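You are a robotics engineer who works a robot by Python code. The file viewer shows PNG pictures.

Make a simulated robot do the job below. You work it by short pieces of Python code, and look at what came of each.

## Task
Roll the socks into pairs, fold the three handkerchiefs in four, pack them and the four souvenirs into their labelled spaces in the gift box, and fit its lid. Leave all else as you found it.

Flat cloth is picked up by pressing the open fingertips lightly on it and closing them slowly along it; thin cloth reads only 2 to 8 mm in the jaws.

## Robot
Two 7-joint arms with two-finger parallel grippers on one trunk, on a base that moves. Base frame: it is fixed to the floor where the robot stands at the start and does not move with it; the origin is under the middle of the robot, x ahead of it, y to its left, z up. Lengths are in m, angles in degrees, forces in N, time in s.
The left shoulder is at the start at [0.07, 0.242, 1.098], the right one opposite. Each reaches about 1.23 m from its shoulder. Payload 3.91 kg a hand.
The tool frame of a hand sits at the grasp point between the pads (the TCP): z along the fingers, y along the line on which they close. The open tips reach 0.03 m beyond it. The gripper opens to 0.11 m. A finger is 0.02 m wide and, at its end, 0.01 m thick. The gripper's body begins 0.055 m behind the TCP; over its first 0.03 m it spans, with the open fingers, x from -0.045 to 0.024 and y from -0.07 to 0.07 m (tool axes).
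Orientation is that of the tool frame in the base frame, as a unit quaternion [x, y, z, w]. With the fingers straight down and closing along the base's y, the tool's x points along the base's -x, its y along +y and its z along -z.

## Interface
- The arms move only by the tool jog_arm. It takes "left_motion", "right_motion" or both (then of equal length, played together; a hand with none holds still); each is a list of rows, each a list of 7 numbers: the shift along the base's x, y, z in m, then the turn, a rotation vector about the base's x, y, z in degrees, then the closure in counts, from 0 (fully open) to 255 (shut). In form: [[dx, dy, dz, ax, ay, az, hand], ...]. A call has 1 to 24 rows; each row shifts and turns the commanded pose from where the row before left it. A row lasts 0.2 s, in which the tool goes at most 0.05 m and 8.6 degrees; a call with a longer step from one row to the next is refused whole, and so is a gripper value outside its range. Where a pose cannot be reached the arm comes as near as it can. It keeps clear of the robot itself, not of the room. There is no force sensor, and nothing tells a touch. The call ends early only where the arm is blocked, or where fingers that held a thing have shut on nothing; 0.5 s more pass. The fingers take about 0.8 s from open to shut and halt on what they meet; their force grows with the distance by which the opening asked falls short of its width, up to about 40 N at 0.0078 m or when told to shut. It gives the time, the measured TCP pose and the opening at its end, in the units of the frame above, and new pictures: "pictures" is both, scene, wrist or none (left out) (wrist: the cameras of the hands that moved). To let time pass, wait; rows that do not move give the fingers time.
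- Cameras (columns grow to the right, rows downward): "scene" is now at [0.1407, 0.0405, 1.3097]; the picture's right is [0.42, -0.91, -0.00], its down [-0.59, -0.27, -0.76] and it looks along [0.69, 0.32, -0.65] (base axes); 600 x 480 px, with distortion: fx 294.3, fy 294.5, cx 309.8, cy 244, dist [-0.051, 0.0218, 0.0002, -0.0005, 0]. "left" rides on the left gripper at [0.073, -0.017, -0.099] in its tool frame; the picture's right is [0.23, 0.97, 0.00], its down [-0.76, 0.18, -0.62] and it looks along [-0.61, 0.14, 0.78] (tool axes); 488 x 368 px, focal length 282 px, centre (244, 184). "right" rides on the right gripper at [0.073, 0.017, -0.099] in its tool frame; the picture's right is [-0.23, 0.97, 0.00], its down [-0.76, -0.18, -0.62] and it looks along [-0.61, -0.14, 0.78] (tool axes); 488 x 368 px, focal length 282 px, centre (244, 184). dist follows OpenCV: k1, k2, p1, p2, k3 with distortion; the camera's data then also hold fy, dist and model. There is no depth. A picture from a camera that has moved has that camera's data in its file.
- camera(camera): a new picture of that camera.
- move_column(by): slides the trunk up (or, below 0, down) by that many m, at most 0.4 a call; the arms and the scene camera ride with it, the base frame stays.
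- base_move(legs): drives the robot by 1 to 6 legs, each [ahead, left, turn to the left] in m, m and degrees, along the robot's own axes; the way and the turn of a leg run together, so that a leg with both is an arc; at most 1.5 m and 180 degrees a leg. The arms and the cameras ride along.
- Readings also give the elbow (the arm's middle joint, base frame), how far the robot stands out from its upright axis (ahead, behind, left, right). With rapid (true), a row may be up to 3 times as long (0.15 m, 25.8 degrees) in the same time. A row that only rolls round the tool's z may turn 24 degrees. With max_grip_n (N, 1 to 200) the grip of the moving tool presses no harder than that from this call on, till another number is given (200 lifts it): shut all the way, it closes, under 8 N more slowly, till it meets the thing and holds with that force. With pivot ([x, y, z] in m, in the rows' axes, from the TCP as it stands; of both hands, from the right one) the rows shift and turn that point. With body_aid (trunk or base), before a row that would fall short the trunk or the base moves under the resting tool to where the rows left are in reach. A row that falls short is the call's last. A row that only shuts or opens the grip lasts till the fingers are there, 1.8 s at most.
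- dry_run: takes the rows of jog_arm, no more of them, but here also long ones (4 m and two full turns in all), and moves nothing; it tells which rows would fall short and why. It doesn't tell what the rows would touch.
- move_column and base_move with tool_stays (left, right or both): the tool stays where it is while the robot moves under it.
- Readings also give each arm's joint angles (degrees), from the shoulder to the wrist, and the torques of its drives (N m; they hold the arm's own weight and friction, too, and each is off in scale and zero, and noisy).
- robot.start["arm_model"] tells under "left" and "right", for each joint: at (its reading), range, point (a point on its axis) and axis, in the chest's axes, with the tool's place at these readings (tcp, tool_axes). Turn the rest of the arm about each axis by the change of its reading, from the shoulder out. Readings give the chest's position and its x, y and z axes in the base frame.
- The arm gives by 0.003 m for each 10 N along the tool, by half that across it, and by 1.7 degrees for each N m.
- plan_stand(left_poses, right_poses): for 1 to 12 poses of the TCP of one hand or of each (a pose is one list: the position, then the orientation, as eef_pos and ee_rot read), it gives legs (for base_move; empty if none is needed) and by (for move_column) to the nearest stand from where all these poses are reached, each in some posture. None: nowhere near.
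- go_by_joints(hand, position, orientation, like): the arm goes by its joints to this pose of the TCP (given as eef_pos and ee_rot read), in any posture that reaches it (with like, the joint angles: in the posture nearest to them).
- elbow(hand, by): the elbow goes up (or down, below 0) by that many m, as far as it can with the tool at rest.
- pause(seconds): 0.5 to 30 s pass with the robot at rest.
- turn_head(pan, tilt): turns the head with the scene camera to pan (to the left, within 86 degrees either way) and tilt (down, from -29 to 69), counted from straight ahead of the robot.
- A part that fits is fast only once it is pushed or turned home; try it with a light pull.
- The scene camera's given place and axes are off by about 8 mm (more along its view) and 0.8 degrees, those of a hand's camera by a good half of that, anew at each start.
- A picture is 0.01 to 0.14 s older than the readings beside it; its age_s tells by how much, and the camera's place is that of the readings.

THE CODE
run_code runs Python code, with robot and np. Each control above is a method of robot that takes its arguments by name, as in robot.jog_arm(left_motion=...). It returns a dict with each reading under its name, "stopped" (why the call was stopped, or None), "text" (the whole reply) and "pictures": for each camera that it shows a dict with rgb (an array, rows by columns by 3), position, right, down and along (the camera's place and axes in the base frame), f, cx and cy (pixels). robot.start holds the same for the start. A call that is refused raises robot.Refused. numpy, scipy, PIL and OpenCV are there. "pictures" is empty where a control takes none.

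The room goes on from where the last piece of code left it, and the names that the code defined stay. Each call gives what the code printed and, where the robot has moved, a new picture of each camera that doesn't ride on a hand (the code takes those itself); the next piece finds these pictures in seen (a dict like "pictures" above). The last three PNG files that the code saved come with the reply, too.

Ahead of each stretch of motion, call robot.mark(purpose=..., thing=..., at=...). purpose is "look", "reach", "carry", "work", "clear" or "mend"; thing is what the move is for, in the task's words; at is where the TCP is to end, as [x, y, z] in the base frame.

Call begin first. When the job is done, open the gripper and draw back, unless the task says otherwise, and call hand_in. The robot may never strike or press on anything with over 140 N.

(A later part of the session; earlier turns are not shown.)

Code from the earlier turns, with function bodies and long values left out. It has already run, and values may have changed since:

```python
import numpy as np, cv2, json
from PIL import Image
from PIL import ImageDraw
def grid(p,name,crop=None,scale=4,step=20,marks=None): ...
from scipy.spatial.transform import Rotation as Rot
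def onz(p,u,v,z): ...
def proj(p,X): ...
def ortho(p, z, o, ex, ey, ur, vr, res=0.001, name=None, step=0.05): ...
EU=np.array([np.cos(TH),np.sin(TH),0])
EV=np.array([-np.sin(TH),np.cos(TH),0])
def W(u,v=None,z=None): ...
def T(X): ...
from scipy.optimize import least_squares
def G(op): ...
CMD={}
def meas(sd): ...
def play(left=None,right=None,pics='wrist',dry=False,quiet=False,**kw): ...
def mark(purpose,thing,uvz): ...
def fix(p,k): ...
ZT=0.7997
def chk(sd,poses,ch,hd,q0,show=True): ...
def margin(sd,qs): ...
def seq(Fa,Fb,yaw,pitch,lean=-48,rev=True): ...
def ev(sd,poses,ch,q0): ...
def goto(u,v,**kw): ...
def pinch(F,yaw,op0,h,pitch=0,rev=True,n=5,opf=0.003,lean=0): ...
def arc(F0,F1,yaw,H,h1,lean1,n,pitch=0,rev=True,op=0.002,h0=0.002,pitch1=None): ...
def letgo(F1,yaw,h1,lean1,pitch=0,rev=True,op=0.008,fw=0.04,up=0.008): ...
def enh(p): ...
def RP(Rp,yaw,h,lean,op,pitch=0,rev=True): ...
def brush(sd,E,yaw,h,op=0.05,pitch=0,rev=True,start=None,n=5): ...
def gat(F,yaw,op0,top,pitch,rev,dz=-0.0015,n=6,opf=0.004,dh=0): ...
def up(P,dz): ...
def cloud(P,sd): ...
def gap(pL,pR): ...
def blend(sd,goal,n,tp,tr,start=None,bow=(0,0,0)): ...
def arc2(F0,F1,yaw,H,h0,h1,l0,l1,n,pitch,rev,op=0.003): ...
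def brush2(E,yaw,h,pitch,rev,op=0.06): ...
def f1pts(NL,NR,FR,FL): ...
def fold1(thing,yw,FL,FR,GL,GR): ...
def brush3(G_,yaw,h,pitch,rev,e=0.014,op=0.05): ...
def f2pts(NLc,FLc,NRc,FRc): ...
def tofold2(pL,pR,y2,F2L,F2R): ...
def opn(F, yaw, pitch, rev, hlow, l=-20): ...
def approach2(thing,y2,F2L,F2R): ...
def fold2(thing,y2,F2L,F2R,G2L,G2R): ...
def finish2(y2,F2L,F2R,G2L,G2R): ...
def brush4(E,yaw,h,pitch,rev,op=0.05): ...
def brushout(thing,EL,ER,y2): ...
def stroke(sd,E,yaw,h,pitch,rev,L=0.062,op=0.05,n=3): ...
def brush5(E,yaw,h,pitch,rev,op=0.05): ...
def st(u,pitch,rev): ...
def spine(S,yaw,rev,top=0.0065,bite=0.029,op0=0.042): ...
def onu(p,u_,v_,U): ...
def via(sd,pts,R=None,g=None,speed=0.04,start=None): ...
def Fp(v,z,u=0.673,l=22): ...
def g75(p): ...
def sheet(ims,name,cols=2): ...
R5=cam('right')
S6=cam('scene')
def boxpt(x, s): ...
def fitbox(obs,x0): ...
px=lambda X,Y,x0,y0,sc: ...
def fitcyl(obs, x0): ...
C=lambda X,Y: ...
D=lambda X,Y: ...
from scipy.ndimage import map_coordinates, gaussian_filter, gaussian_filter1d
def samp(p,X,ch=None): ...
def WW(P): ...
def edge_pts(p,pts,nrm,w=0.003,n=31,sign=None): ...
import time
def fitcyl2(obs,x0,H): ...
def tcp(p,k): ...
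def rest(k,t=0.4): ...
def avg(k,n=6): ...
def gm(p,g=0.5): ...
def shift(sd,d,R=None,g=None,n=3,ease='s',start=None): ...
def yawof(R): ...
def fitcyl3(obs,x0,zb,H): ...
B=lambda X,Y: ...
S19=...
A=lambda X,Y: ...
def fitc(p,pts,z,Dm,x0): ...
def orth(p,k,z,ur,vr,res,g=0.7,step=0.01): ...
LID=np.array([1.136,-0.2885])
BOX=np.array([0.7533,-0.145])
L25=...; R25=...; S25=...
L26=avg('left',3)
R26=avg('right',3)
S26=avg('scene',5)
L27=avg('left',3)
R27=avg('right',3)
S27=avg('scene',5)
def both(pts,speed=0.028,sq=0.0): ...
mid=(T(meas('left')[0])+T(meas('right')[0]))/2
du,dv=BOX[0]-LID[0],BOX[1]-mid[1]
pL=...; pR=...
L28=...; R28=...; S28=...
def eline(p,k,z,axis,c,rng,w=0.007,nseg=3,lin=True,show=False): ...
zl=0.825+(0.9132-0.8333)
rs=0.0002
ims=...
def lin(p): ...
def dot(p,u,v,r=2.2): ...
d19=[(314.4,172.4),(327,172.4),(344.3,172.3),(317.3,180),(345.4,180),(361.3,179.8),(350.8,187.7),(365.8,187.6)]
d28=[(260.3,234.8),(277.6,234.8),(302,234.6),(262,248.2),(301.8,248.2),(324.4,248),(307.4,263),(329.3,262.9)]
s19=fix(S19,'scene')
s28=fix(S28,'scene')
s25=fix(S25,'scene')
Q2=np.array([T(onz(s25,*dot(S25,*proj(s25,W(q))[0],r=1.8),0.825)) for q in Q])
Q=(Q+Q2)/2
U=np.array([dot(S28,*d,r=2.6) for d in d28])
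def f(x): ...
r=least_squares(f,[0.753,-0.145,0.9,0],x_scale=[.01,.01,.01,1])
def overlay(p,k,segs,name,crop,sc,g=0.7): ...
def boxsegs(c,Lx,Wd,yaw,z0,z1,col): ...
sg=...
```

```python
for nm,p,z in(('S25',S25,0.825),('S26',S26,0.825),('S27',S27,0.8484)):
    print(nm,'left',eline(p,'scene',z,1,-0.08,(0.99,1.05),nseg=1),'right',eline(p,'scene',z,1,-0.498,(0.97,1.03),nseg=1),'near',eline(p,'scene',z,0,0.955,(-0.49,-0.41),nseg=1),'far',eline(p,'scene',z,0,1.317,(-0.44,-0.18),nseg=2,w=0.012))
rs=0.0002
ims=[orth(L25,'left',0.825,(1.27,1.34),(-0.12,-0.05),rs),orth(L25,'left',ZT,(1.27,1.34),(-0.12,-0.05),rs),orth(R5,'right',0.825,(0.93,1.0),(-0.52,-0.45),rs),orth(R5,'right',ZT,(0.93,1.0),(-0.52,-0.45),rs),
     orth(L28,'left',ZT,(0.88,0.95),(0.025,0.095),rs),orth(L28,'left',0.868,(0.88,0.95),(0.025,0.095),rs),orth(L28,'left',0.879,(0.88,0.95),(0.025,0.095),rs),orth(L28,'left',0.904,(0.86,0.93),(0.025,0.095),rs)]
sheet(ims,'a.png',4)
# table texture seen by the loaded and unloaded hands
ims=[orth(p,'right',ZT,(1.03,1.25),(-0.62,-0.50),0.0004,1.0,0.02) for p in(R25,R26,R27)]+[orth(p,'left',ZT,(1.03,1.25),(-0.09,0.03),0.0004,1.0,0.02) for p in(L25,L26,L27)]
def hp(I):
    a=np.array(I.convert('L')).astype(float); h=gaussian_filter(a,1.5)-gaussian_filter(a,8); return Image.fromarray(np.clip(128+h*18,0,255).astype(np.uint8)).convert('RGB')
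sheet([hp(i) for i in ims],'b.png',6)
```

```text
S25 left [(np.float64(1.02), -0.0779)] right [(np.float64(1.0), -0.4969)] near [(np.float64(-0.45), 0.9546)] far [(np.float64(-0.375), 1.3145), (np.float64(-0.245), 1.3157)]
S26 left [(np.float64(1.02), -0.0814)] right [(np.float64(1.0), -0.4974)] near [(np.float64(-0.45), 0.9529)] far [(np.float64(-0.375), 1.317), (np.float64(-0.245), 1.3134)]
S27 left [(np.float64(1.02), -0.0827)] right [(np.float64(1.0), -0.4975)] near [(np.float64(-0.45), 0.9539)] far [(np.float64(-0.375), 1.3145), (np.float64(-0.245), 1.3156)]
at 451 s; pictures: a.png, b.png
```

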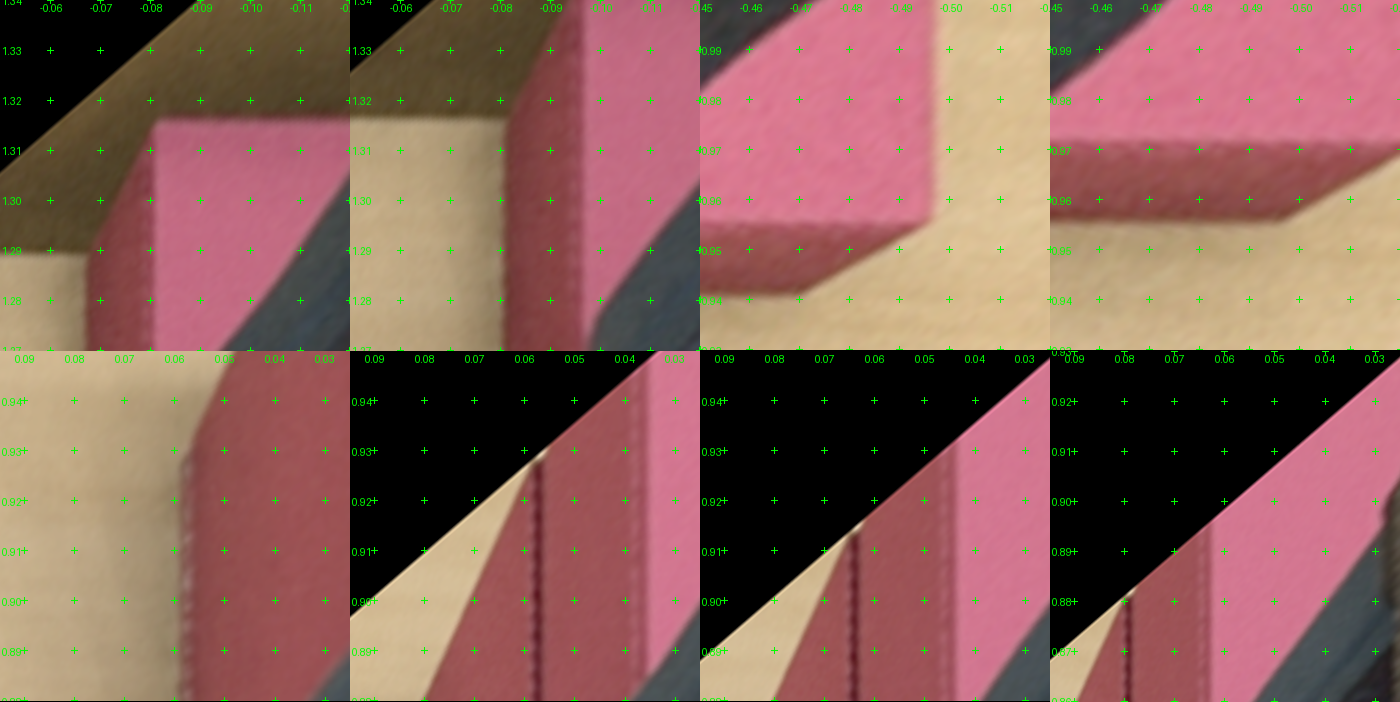

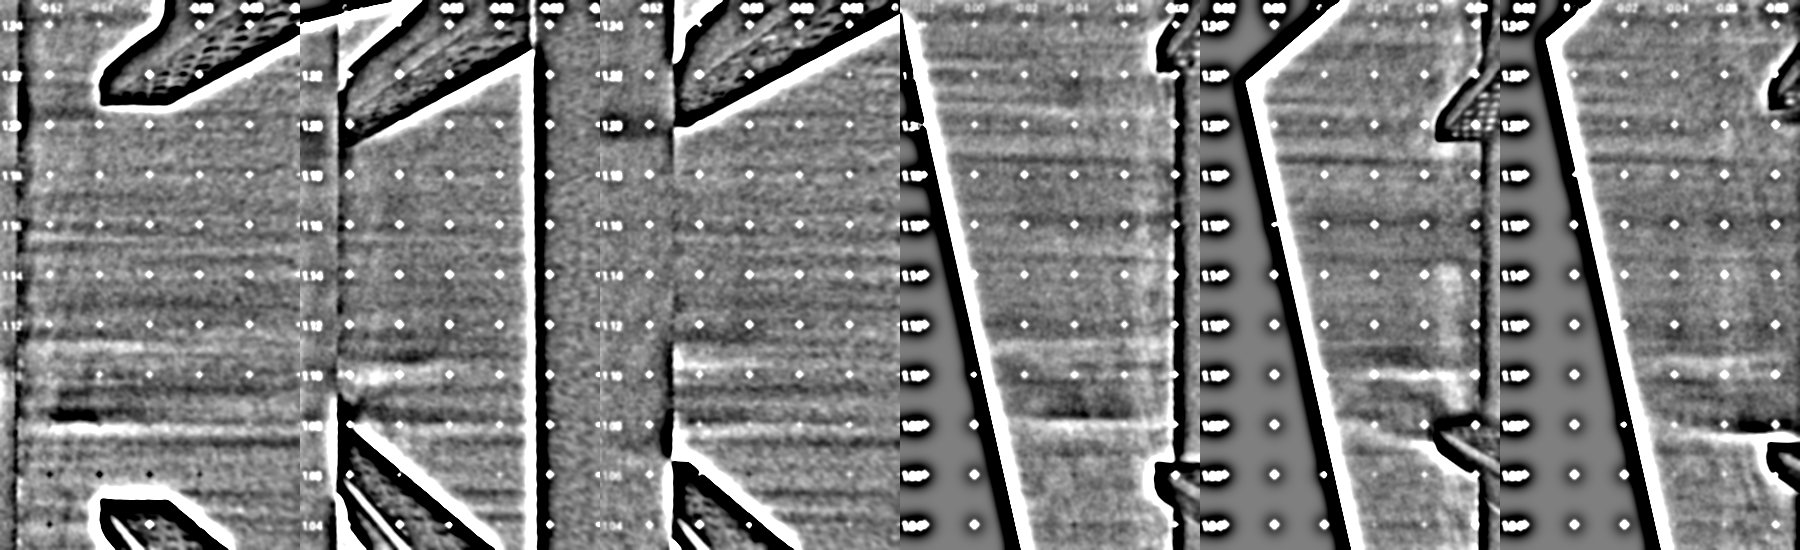

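```python
def ortho_c(p,z,c,res=0.0005,hu=0.13,hv=0.13):
    return ortho(fix(p,'scene'),z,(0,0),EU,EV,(c[0]-hu,c[0]+hu-1e-9),(c[1]-hv,c[1]+hv-1e-9),res)
ref=ortho_c(S25,0.825,LID)
def ecc(im,blur=0):
    a=ref[...,1].astype(np.float32); b=im[...,1].astype(np.float32)
    if blur: b=cv2.GaussianBlur(b,(0,0),blur)
    M=np.eye(2,3,dtype=np.float32); cc,M=cv2.findTransformECC(a,b,M,cv2.MOTION_AFFINE,(3,200,1e-7),None,5)
    c=np.array([260,260.]); d=M[:,:2]@c+M[:,2]-c
    return 'cc %.3f scale v %.4f u %.4f shear %.4f %.4f shift v %.1f u %.1f mm'%(cc,M[0,0],M[1,1],M[0,1],M[1,0],-d[0]*0.5,-d[1]*0.5)
for nm,p,z,c,bl in(('S19',S19,0.825,LID,0),('S6',S6,0.825,LID,0),('S26',S26,0.825,LID,0),('S27',S27,0.8484,LID,0),('S28',S28,0.9045,LID+[du,dv-0.0014],2.2)):
    print(nm,ecc(ortho_c(p,z,c),bl))
rs=0.00025
sheet([orth(p,'scene',z,(0.94,1.12),(-0.11,-0.05),rs,1.0) for p,z in((S25,0.825),(S26,0.825),(S27,0.8484))]+[orth(p,'scene',z,(0.94,1.12),(-0.53,-0.47),rs,1.0) for p,z in((S25,0.825),(S26,0.825),(S27,0.8484))],'a.png',6)
```

```text
S19 cc 0.980 scale v 0.9999 u 1.0008 shear 0.0002 -0.0032 shift v 0.1 u -0.7 mm
S6 cc 0.987 scale v 0.9997 u 1.0019 shear 0.0003 0.0010 shift v 0.1 u -0.5 mm
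S26 cc 0.980 scale v 0.9944 u 1.0015 shear -0.0011 -0.0017 shift v -1.5 u -0.4 mm
S27 cc 0.990 scale v 0.9904 u 1.0016 shear -0.0005 -0.0003 shift v -2.1 u -0.0 mm
S28 cc 0.977 scale v 0.9843 u 0.9963 shear -0.0028 -0.0042 shift v 1.1 u -1.5 mm
at 451 s; pictures: a.png
```

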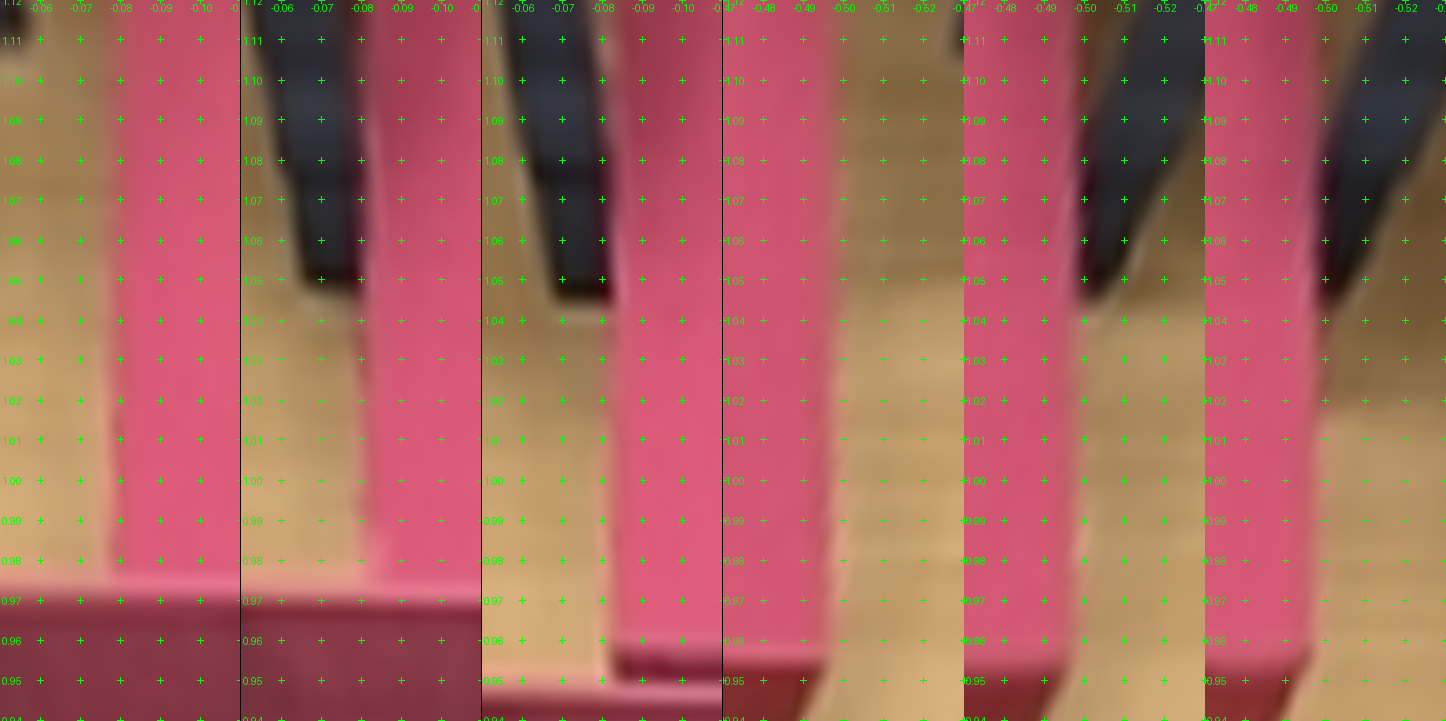

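```python
mark('work','the lid',(0.754,0.074,0.88))
pL=shift('left',(0.001,-0.0018+0.0013,-0.0078),n=4); pR=shift('right',(0.001,-0.0018-0.0013,-0.009),n=4)
play(pL,pR,pics=None)
time.sleep(0.6); L29=avg('left',3); R29=avg('right',3); S29=avg('scene',6)
a,b=T(meas('left')[0]),T(meas('right')[0]); print('gap',a[1]-b[1],'mid',(a+b)/2)
zl=0.825+(a[2]+b[2])/2-0.8333-0.001
def lidscene(p,zl):
    n=eline(p,'scene',zl,0,0.573,(-0.34,0.05)); f_=eline(p,'scene',zl,0,0.932,(-0.26,0.04)); l_=eline(p,'scene',zl,1,0.064,(0.585,0.66),nseg=1)+eline(p,'scene',zl,1,0.064,(0.87,0.925),nseg=1); r_=eline(p,'scene',zl,1,-0.353,(0.585,0.66),nseg=1)+eline(p,'scene',zl,1,-0.352,(0.73,0.78),nseg=1,w=0.005)
    print('z',round(zl,4),'near',[x[1] for x in n],'far',[x[1] for x in f_],'left',[x[1] for x in l_],'right',[x[1] for x in r_])
lidscene(S29,zl)
print(ecc(ortho_c(S29,zl,BOX),2.2))
sheet([Image.fromarray(cv2.resize(g75(q)['rgb'][:260],None,fx=2,fy=2,interpolation=cv2.INTER_CUBIC)) for q in (L29,R29)],'a.png',1)
grid(gm(S29,0.55),'b.png',(175,318,405,360),6,0)
```

```text
left uvz [0.7537 0.0725 0.9057] err mm [ 0.4  2.9 -1. ] ang 0.2 op 0.1098 q [  86.   62. -103.  128.   77.  -78.  -23.] tq [33.77, -4.25, 21.88, 5.11, 1.07, 1.71, -0.08]
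right uvz [ 0.7538 -0.3622  0.9045] err mm [-0.1 -2.  -1.1] ang 0.6 op 0.1098 q [ 100.   46. -120.  127.  -99.   68.   -9.] tq [38.08, -7.3, 21.96, 4.9, 0.79, -2.61, 0.36]
gap 0.43464417594443794 mid [ 0.7538 -0.1448  0.9051]
z 0.8958 near [0.5727, 0.5732, 0.5734] far [0.9297, 0.9305, 0.9318] left [0.0623, 0.0605] right [-0.3526, -0.3531]
cc 0.974 scale v 0.9893 u 1.0010 shear -0.0010 -0.0031 shift v -1.0 u -0.7 mm
at 453 s; pictures: scene, a.png, b.png
```

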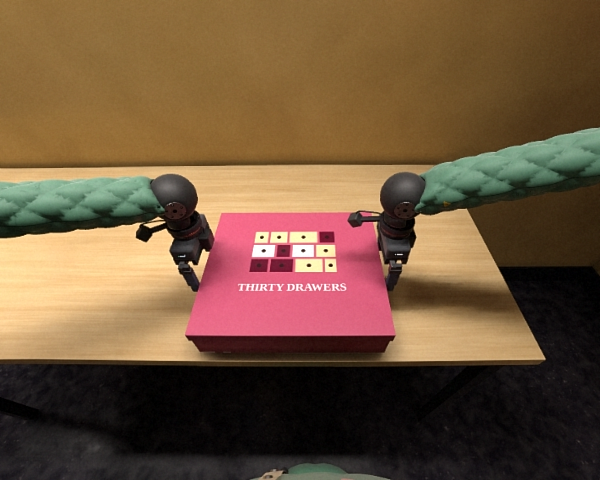

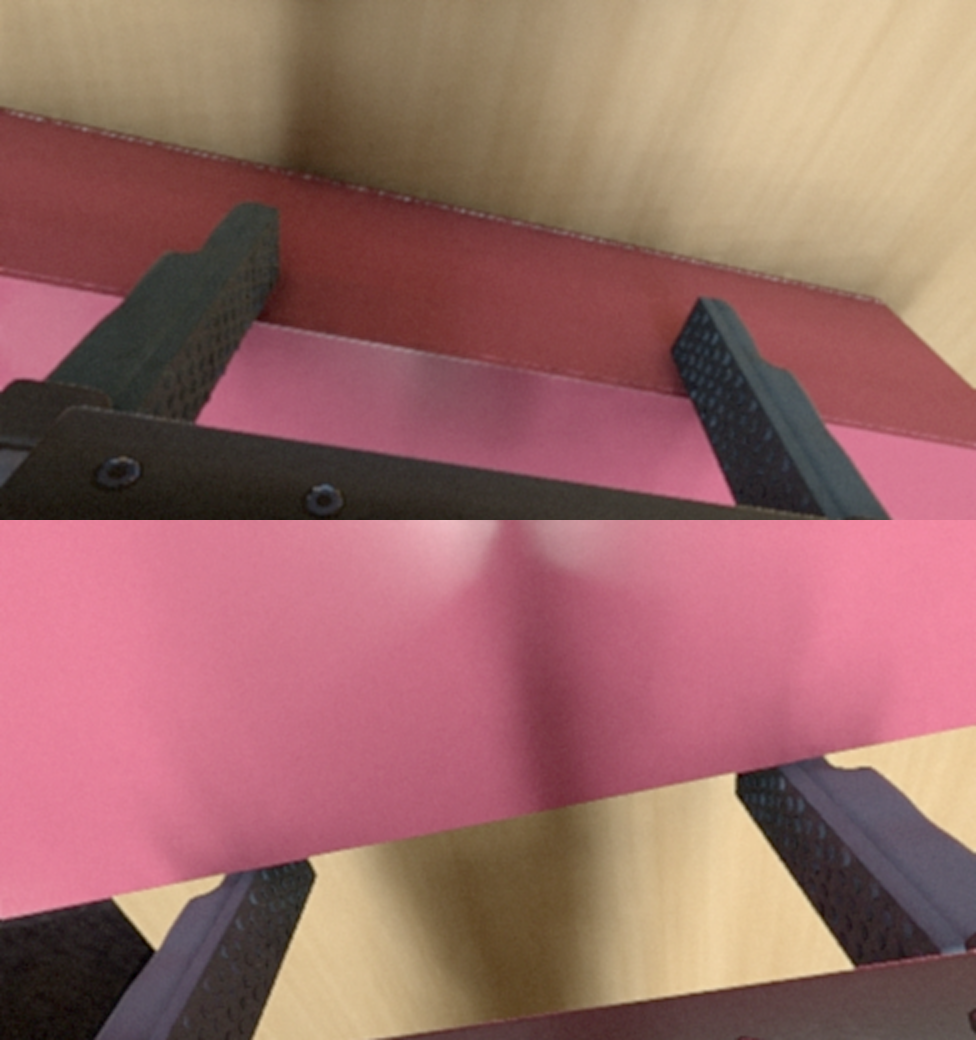

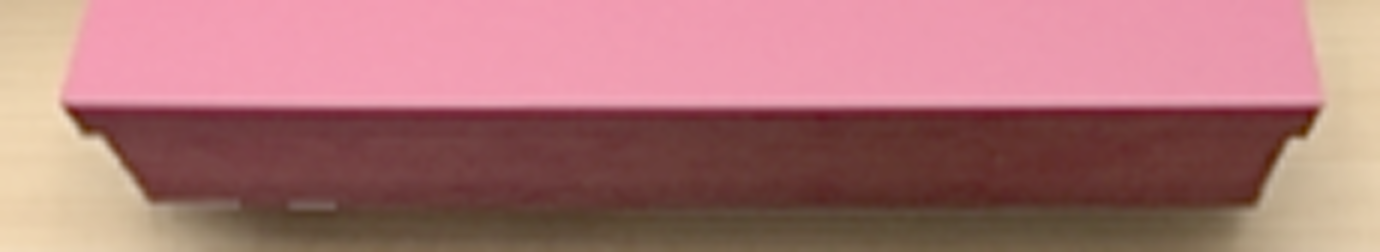

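```python
pL=shift('left',(0.0005,0.0005+0.0013,-0.002),n=2,ease='l'); pR=shift('right',(0.0005,0.0005-0.0013,-0.002),n=2,ease='l')
pL+=shift('left',(0,0,-0.008),n=4,ease='l',start=pL[-1]); pR+=shift('right',(0,0,-0.008),n=4,ease='l',start=pR[-1])
play(pL,pR,pics=None)
time.sleep(0.6); L30=avg('left',3); R30=avg('right',3); S30=avg('scene',6)
a,b=T(meas('left')[0]),T(meas('right')[0]); print('gap',a[1]-b[1],'mid',(a+b)/2)
zl=0.825+(a[2]+b[2])/2-0.8333-0.001
lidscene(S30,zl); print(ecc(ortho_c(S30,zl,BOX),2.2))
sheet([Image.fromarray(cv2.resize(g75(q)['rgb'][:260],None,fx=2,fy=2,interpolation=cv2.INTER_CUBIC)) for q in (L30,R30)],'a.png',1)
grid(gm(S30,0.55),'b.png',(175,318,405,360),6,0)
```

```text
left uvz [0.7545 0.0736 0.8979] err mm [0.7 2.3 1.2] ang 0.4 op 0.1098 q [  85.   62. -104.  127.   76.  -77.  -23.] tq [31.41, -2.92, 19.26, 3.75, 0.87, 1.4, -0.06]
right uvz [ 0.7545 -0.3626  0.8946] err mm [ 0.1 -1.6 -1. ] ang 0.4 op 0.1098 q [  99.   46. -121.  126. -100.   67.   -9.] tq [37.19, -6.76, 19.76, 4.52, 0.73, -2.0, 0.35]
gap 0.4361954815967285 mid [ 0.7545 -0.1445  0.8962]
z 0.8869 near [0.5734, 0.5748, 0.577] far [0.9349, 0.9363, 0.9369] left [0.0667, 0.065] right [-0.3522, -0.3526]
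cc 0.975 scale v 0.9997 u 1.0090 shear -0.0017 0.0164 shift v -0.3 u 2.7 mm
at 454 s; pictures: scene, a.png, b.png
```

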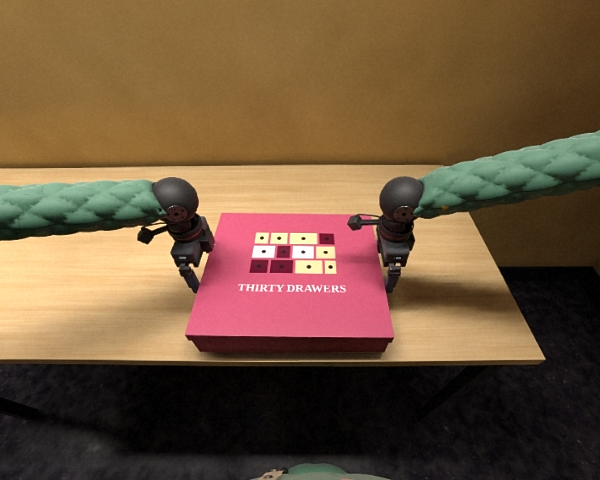

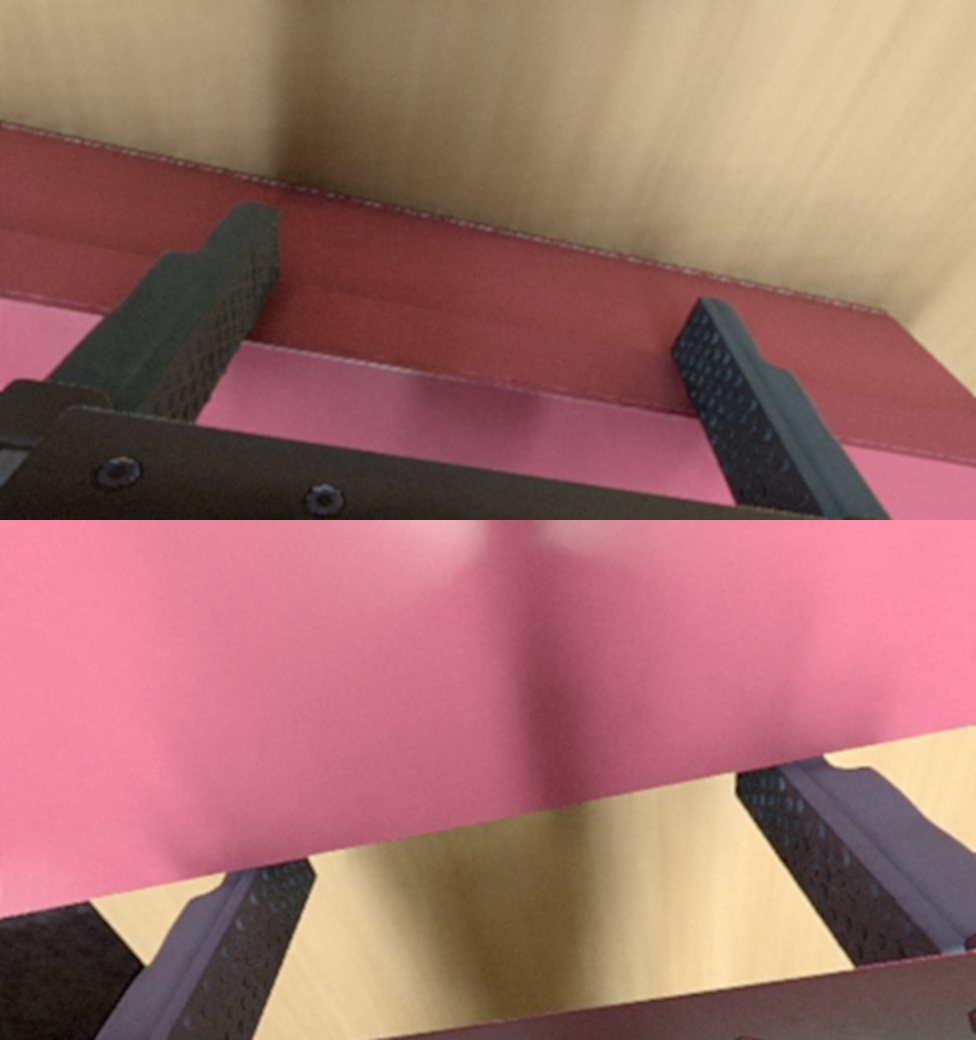

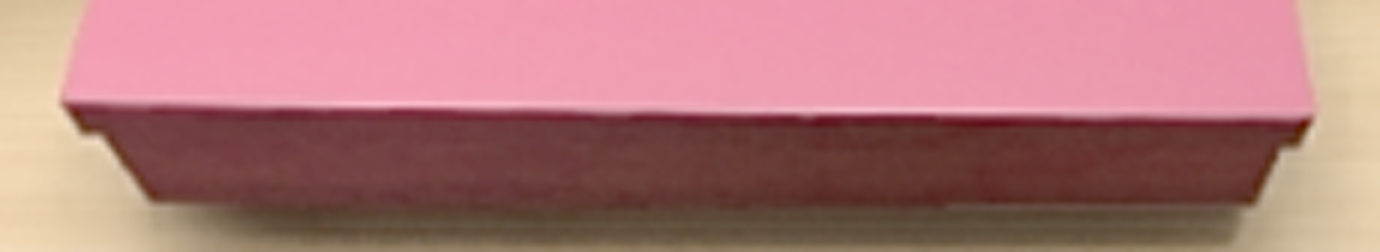

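```python
mark('mend','the lid',(0.7545,0.076,0.889))
pL=shift('left',(0,0.0008,0.003),n=2,ease='l'); pR=shift('right',(0,0,0.001),n=2,ease='l')
pL+=shift('left',(0,0.002,0),n=2,ease='l',start=pL[-1]); pR+=shift('right',(0,0.0008,0),n=2,ease='l',start=pR[-1])
pL+=shift('left',(0,0,-0.0105),n=5,ease='l',start=pL[-1]); pR+=shift('right',(0,0,-0.001),n=5,ease='l',start=pR[-1])
play(pL,pR,pics=None)
time.sleep(0.6); L31=avg('left',3); R31=avg('right',3); S31=avg('scene',6)
a,b=T(meas('left')[0]),T(meas('right')[0]); print('gap',a[1]-b[1],'mid',(a+b)/2)
zl=0.886
lidscene(S31,zl); print(ecc(ortho_c(S31,zl,BOX),2.2))
sheet([Image.fromarray(cv2.resize(g75(q)['rgb'][:260],None,fx=2,fy=2,interpolation=cv2.INTER_CUBIC)) for q in (L31,R31)],'a.png',1)
grid(gm(S31,0.55),'b.png',(175,318,405,360),6,0)
```

```text
left uvz [0.7545 0.0755 0.8878] err mm [ 0.7  1.4 -1.4] ang 0.3 op 0.1098 q [  84.   62. -104.  127.   76.  -77.  -23.] tq [34.96, -1.75, 21.65, 4.21, 0.75, 0.9, -0.17]
right uvz [ 0.7554 -0.3609  0.8949] err mm [ 1.  -0.7 -0.7] ang 0.7 op 0.1098 q [  99.   46. -121.  126.  -99.   67.   -9.] tq [38.3, -3.41, 19.37, 4.75, 0.37, -1.67, 0.45]
gap 0.43636453858795765 mid [ 0.7549 -0.1427  0.8914]
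z 0.886 near [0.5717, 0.5715, 0.5716] far [0.9279, 0.9282, 0.9267] left [0.0617, 0.0604] right [-0.3502, -0.3503]
cc 0.977 scale v 0.9827 u 0.9902 shear -0.0003 -0.0113 shift v 0.8 u -3.5 mm
at 457 s; pictures: scene, a.png, b.png
```

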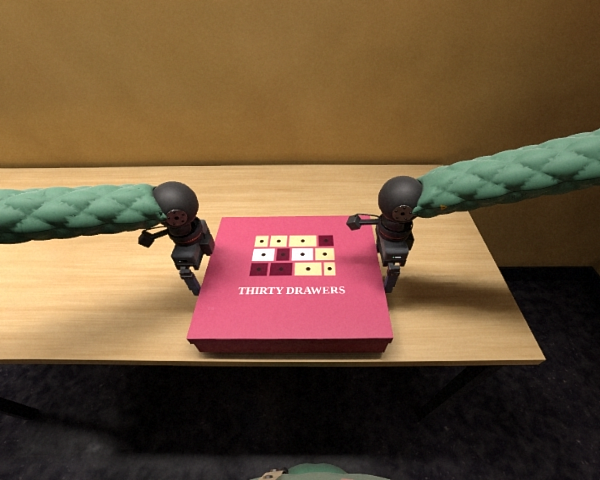

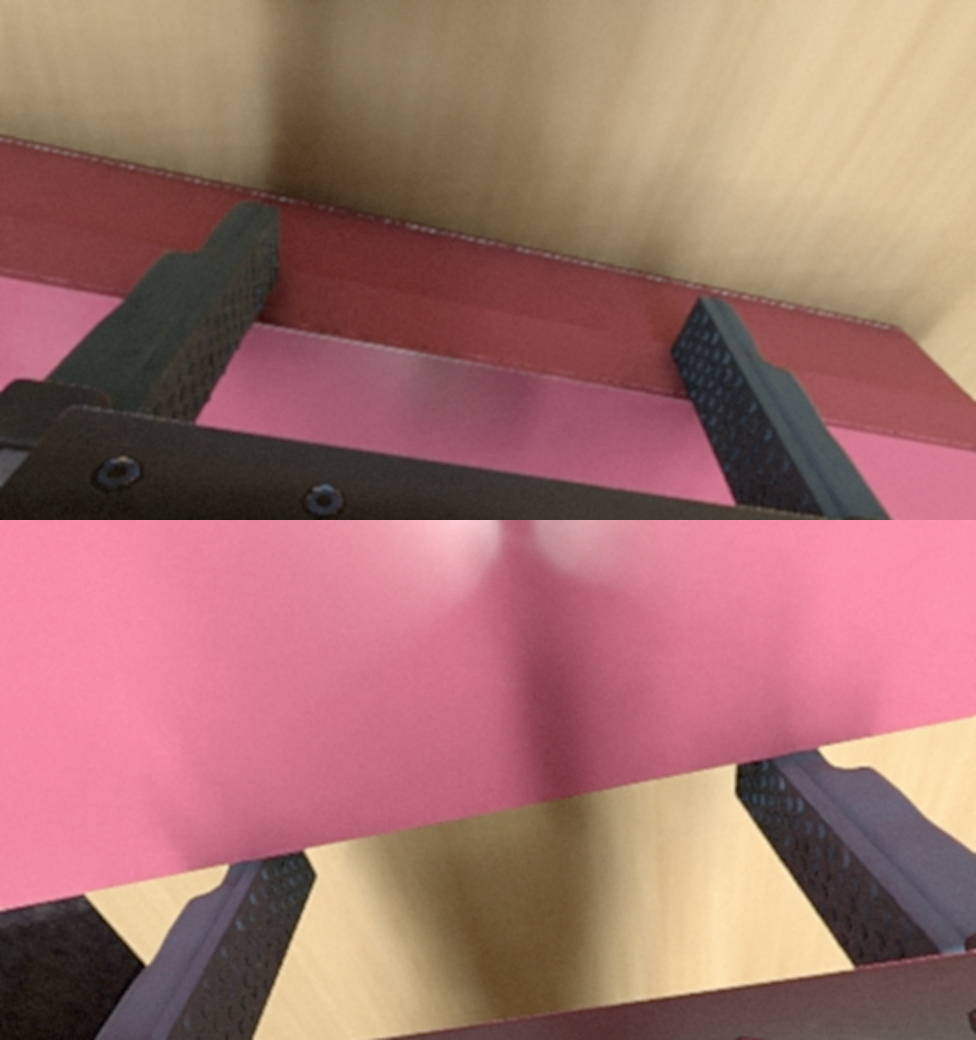

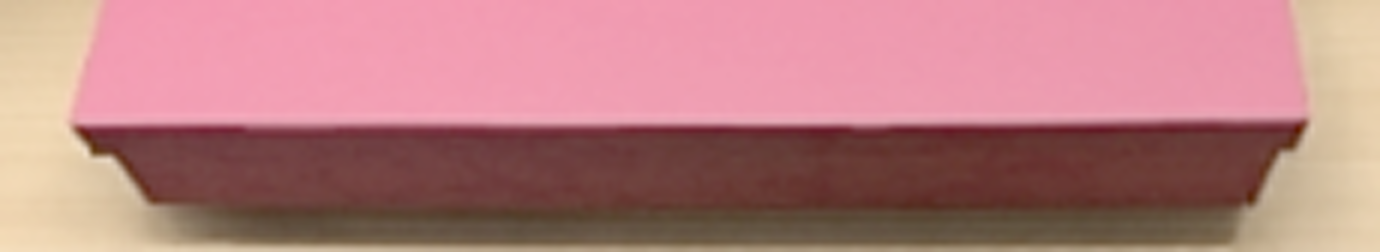

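```python
mark('work','the lid',(0.7545,0.075,0.879))
pL=shift('left',(0,-0.0004,-0.009),n=6,ease='l'); pR=shift('right',(-0.0003,-0.0004,-0.0145),n=6,ease='l')
play(pL,pR,pics=None)
time.sleep(0.6); L32=avg('left',3); R32=avg('right',3); S32=avg('scene',6)
a,b=T(meas('left')[0]),T(meas('right')[0]); print('gap',a[1]-b[1],'mid',(a+b)/2)
zl=0.872
lidscene(S32,zl); print(ecc(ortho_c(S32,zl,BOX),2.2))
sheet([Image.fromarray(cv2.resize(g75(q)['rgb'][:260],None,fx=2,fy=2,interpolation=cv2.INTER_CUBIC)) for q in (L32,R32)],'a.png',1)
grid(gm(S32,0.55),'b.png',(175,318,405,360),6,0)
print('L lid top edge',eline(L32,'left',zl,1,0.065,(0.72,0.79),w=0.008,nseg=2),'R',eline(R32,'right',zl,1,-0.353,(0.70,0.79),w=0.008,nseg=2))
```

```text
left uvz [0.7545 0.0768 0.8807] err mm [0.7 3.1 0.5] ang 0.2 op 0.1098 q [  83.   62. -104.  126.   75.  -76.  -23.] tq [33.71, -4.69, 22.13, 5.56, 0.97, 1.99, 0.0]
right uvz [ 0.7545 -0.3625  0.8827] err mm [ 0.4 -1.9  1.6] ang 0.5 op 0.1098 q [  98.   45. -122.  126. -101.   66.   -9.] tq [34.38, -6.71, 18.88, 5.37, 0.71, -2.71, 0.23]
gap 0.4392980929013093 mid [ 0.7545 -0.1428  0.8817]
z 0.872 near [0.5728, 0.5737, 0.5738] far [0.9318, 0.9329, 0.9325] left [0.0662, 0.0646] right [-0.3522, -0.3526]
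cc 0.978 scale v 0.9982 u 0.9991 shear -0.0013 -0.0016 shift v 1.1 u -0.8 mm
L lid top edge [(np.float64(0.738), 0.0663), (np.float64(0.772), 0.066)] R [(np.float64(0.722), -0.3527), (np.float64(0.768), -0.3528)]
at 458 s; pictures: scene, a.png, b.png
```

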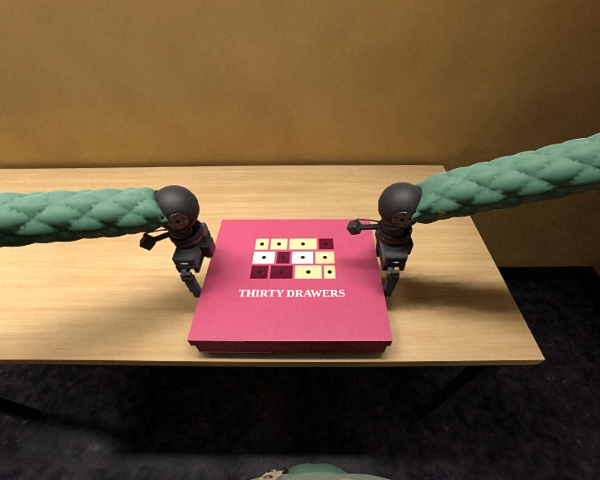

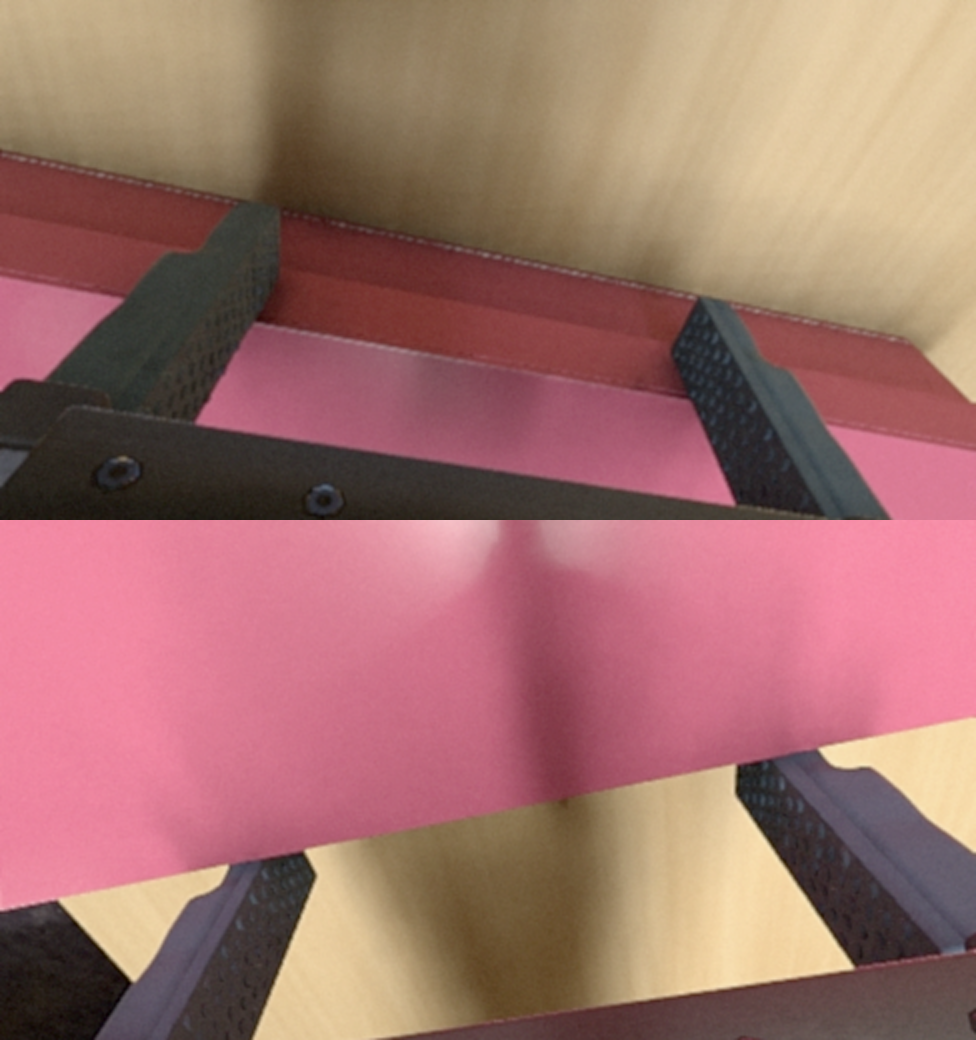

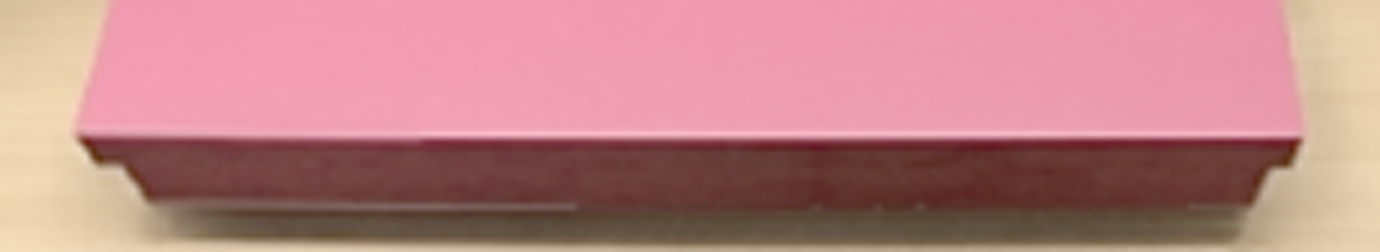

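```python
pL=shift('left',(0,0,-0.0022),n=2,ease='l'); pR=shift('right',(0,0,-0.0012),n=2,ease='l')
pL+=[pL[-1]]; pR+=[pR[-1]]
play(pL,pR,pics=None); L33=rest('left',0.2); zp=[T(meas(k)[0])[2] for k in('left','right')]
pL=shift('left',(0,0,0.0064),n=4,ease='l'); pR=shift('right',(0,0,0.0064),n=4,ease='l')
play(pL,pR,pics=None)
time.sleep(0.5); L34=avg('left',3); R34=avg('right',3); S34=avg('scene',6)
print('rise mm',[round((T(meas(k)[0])[2]-z)*1000,1) for k,z in zip(('left','right'),zp)],'gap',T(meas('left')[0])[1]-T(meas('right')[0])[1])
sheet([Image.fromarray(cv2.resize(gm(q,0.6)['rgb'][90:220,130:370],None,fx=4,fy=4,interpolation=cv2.INTER_CUBIC)) for q in (L32,L33,L34)],'a.png',1)
lidscene(S34,0.872); print(ecc(ortho_c(S34,0.872,BOX),2.2))
```

```text
left uvz [0.7547 0.0753 0.8781] err mm [0.9 1.6 0.1] ang 0.2 op 0.1098 q [  83.   62. -104.  126.   75.  -76.  -23.] tq [33.11, -1.31, 20.03, 4.02, 0.4, 0.97, 0.09]
right uvz [ 0.7544 -0.3611  0.88  ] err mm [ 0.3 -0.5  0.1] ang 0.6 op 0.1098 q [  98.   45. -122.  125. -101.   66.   -9.] tq [36.68, -3.21, 18.15, 4.53, 0.3, -1.57, 0.32]
left uvz [0.7545 0.0767 0.8827] err mm [ 0.7  3.  -1.7] ang 0.2 op 0.1098 q [  83.   62. -104.  126.   75.  -76.  -23.] tq [34.71, -4.39, 23.28, 6.35, 1.27, 1.76, -0.13]
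right uvz [ 0.7542 -0.3625  0.8845] err mm [ 0.1 -1.9 -1.8] ang 0.7 op 0.1098 q [  99.   45. -121.  126. -100.   66.   -9.] tq [38.7, -6.77, 21.83, 6.11, 0.56, -2.92, 0.3]
rise mm [np.float64(4.6), np.float64(4.5)] gap 0.4392098808037396
z 0.872 near [0.5752, 0.576, 0.5763] far [0.9363, 0.937, 0.9373] left [0.068, 0.0667] right [-0.3534, -0.3538]
cc 0.975 scale v 1.0063 u 1.0108 shear -0.0012 -0.0024 shift v 1.5 u 2.9 mm
at 460 s; pictures: scene, a.png
```

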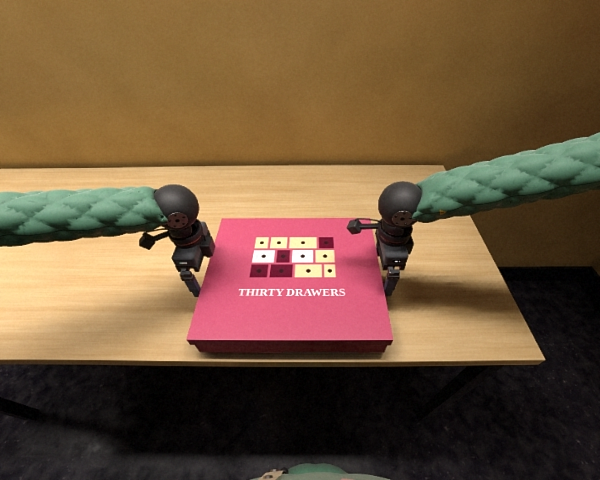

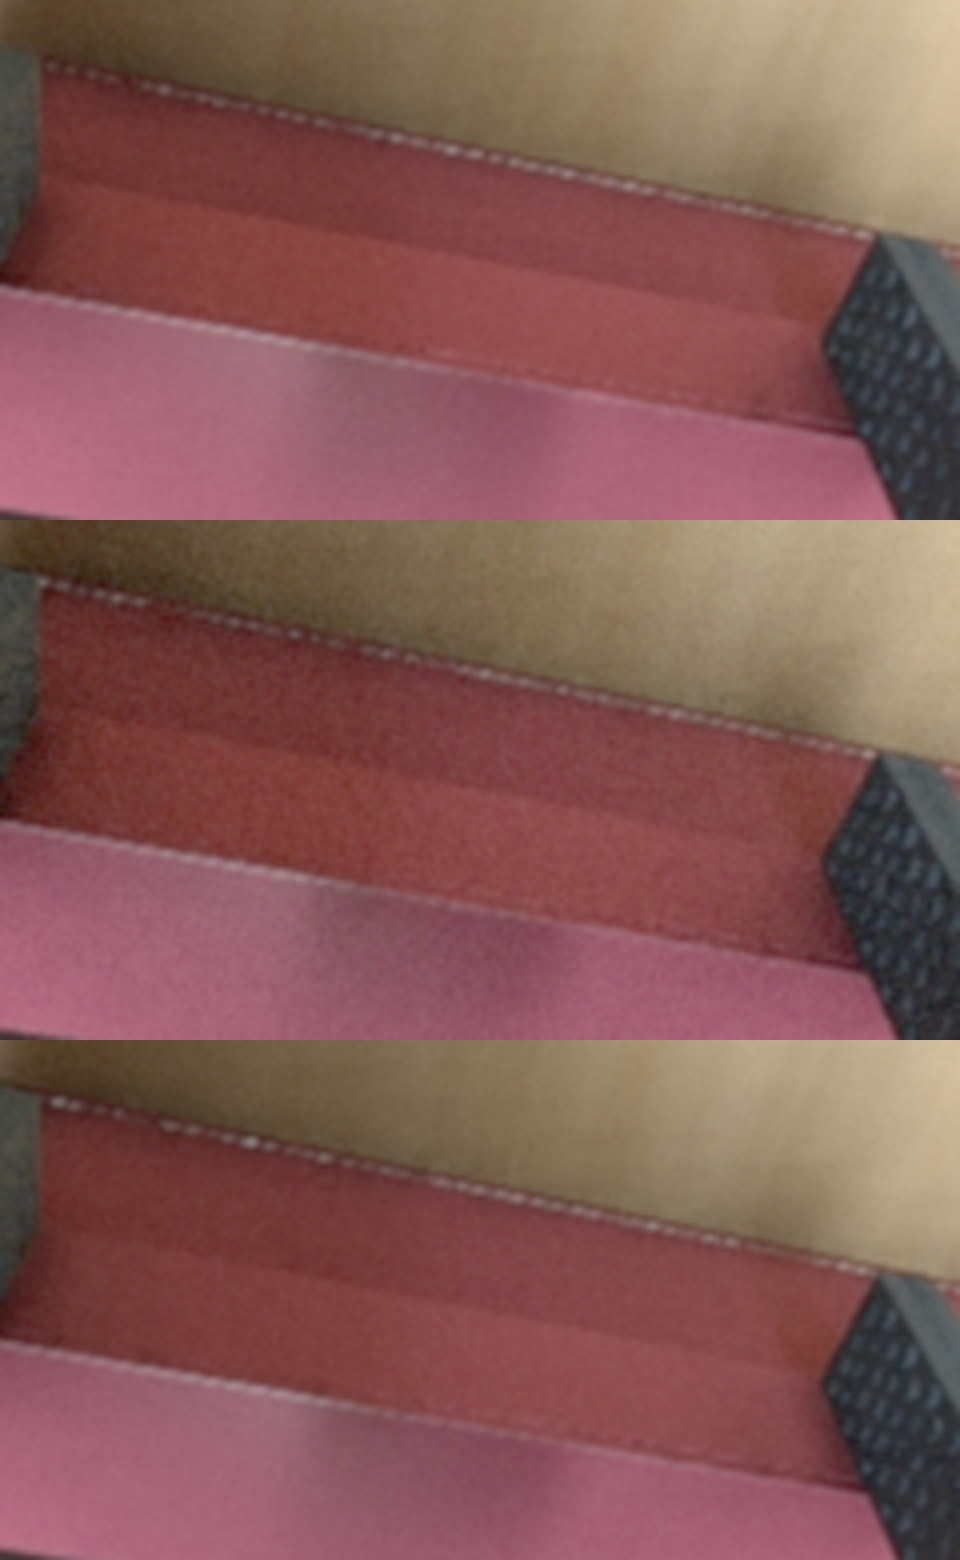

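```python
rs=0.00012
sheet([orth(p,'left',ZT,(0.90,0.95),(0.03,0.08),rs,0.6) for p in(L28,L32,L33,L34)],'a.png',4)
sheet([orth(p,'scene',ZT,(0.555,0.615),(0.02,0.08),0.0002,0.6) for p in(S25,S32,S34)]+[orth(p,'scene',ZT,(0.555,0.615),(-0.37,-0.31),0.0002,0.6) for p in(S25,S32,S34)],'b.png',3)
```

```text
at 460 s; pictures: a.png, b.png
```

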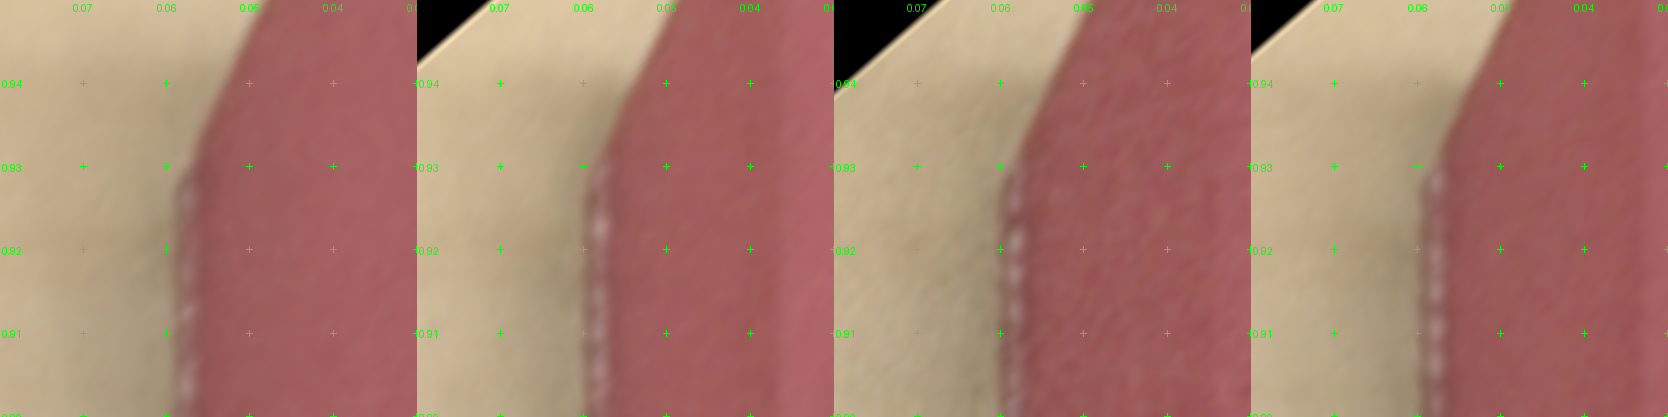

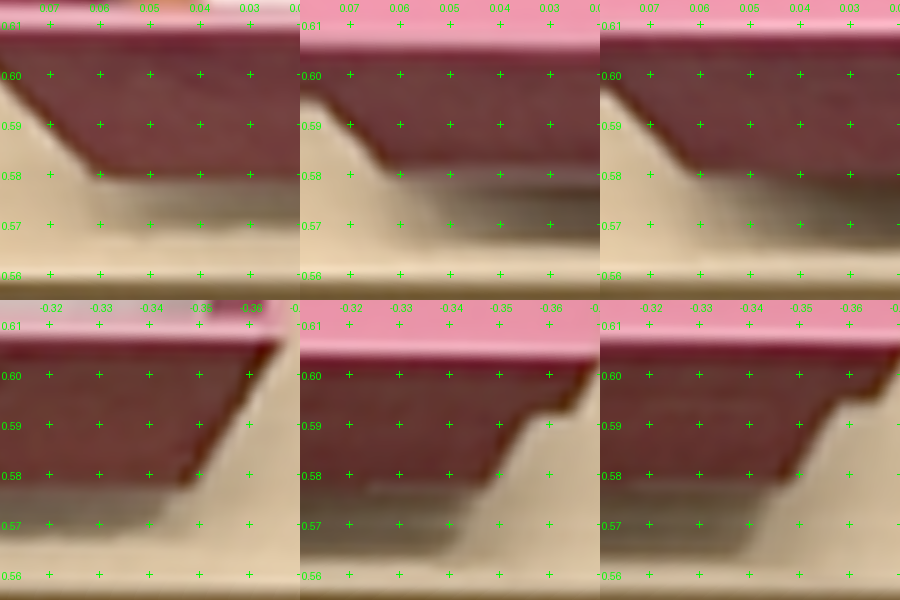

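```python
def lidz(p,k):
    """height of the lid's top edge between the fingers, from the finger flank's plane"""
    t,R=meas(k); t=T(t); v0=t[1]+(-0.01 if k=='left' else 0.01); z0=t[2]-0.009
    e=np.mean([x[1] for x in eline(p,k,z0,1,v0,(t[0]-0.03,t[0]+0.035),w=0.005,nseg=2)]); c=T(np.array(fix(p,k)['position']))
    return c[2]+(z0-c[2])*(v0-c[1])/(e-c[1])
print('lid top now',lidz(L34,'left'),lidz(R34,'right'))
mark('mend','the lid',(0.7545,0.076,0.903))
pL=shift('left',(0,-0.0004,0.02),n=5); pR=shift('right',(0,-0.0004,0.02),n=5)
play(pL,pR,pics=None)
time.sleep(0.5); L35=avg('left',3); R35=avg('right',3); S35=avg('scene',6)
a,b=T(meas('left')[0]),T(meas('right')[0]); print('gap',a[1]-b[1],'mid',(a+b)/2)
zL,zR=lidz(L35,'left'),lidz(R35,'right'); print('lid top',zL,zR)
lidscene(S35,(zL+zR)/2); print(ecc(ortho_c(S35,(zL+zR)/2,BOX),2.2))
sheet([Image.fromarray(cv2.resize(g75(q)['rgb'][:260],None,fx=2,fy=2,interpolation=cv2.INTER_CUBIC)) for q in (L35,R35)],'a.png',1)
grid(gm(S35,0.55),'b.png',(175,318,405,360),6,0)
```

```text
lid top now 0.877848534504706 0.877094650272927
left uvz [0.7545 0.0757 0.9032] err mm [ 0.7  2.4 -1.2] ang 0.2 op 0.1098 q [  84.   62. -102.  127.   77.  -78.  -23.] tq [34.16, -4.98, 22.91, 5.42, 1.32, 1.79, -0.14]
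right uvz [ 0.7547 -0.3635  0.9052] err mm [ 0.6 -2.5 -1.1] ang 0.7 op 0.1098 q [ 100.   46. -120.  126.  -99.   68.  -10.] tq [38.15, -6.93, 22.02, 5.6, 0.76, -2.8, 0.38]
gap 0.4391657423633961 mid [ 0.7546 -0.1439  0.9042]
lid top 0.8980365812998453 0.8978740760740074
z 0.898 near [0.5723, 0.573, 0.5734] far [0.9291, 0.93, 0.9312] left [0.0646, 0.0634] right [-0.3534, -0.3536]
cc 0.974 scale v 0.9969 u 0.9994 shear 0.0005 -0.0035 shift v 0.0 u -1.1 mm
at 462 s; pictures: scene, a.png, b.png
```

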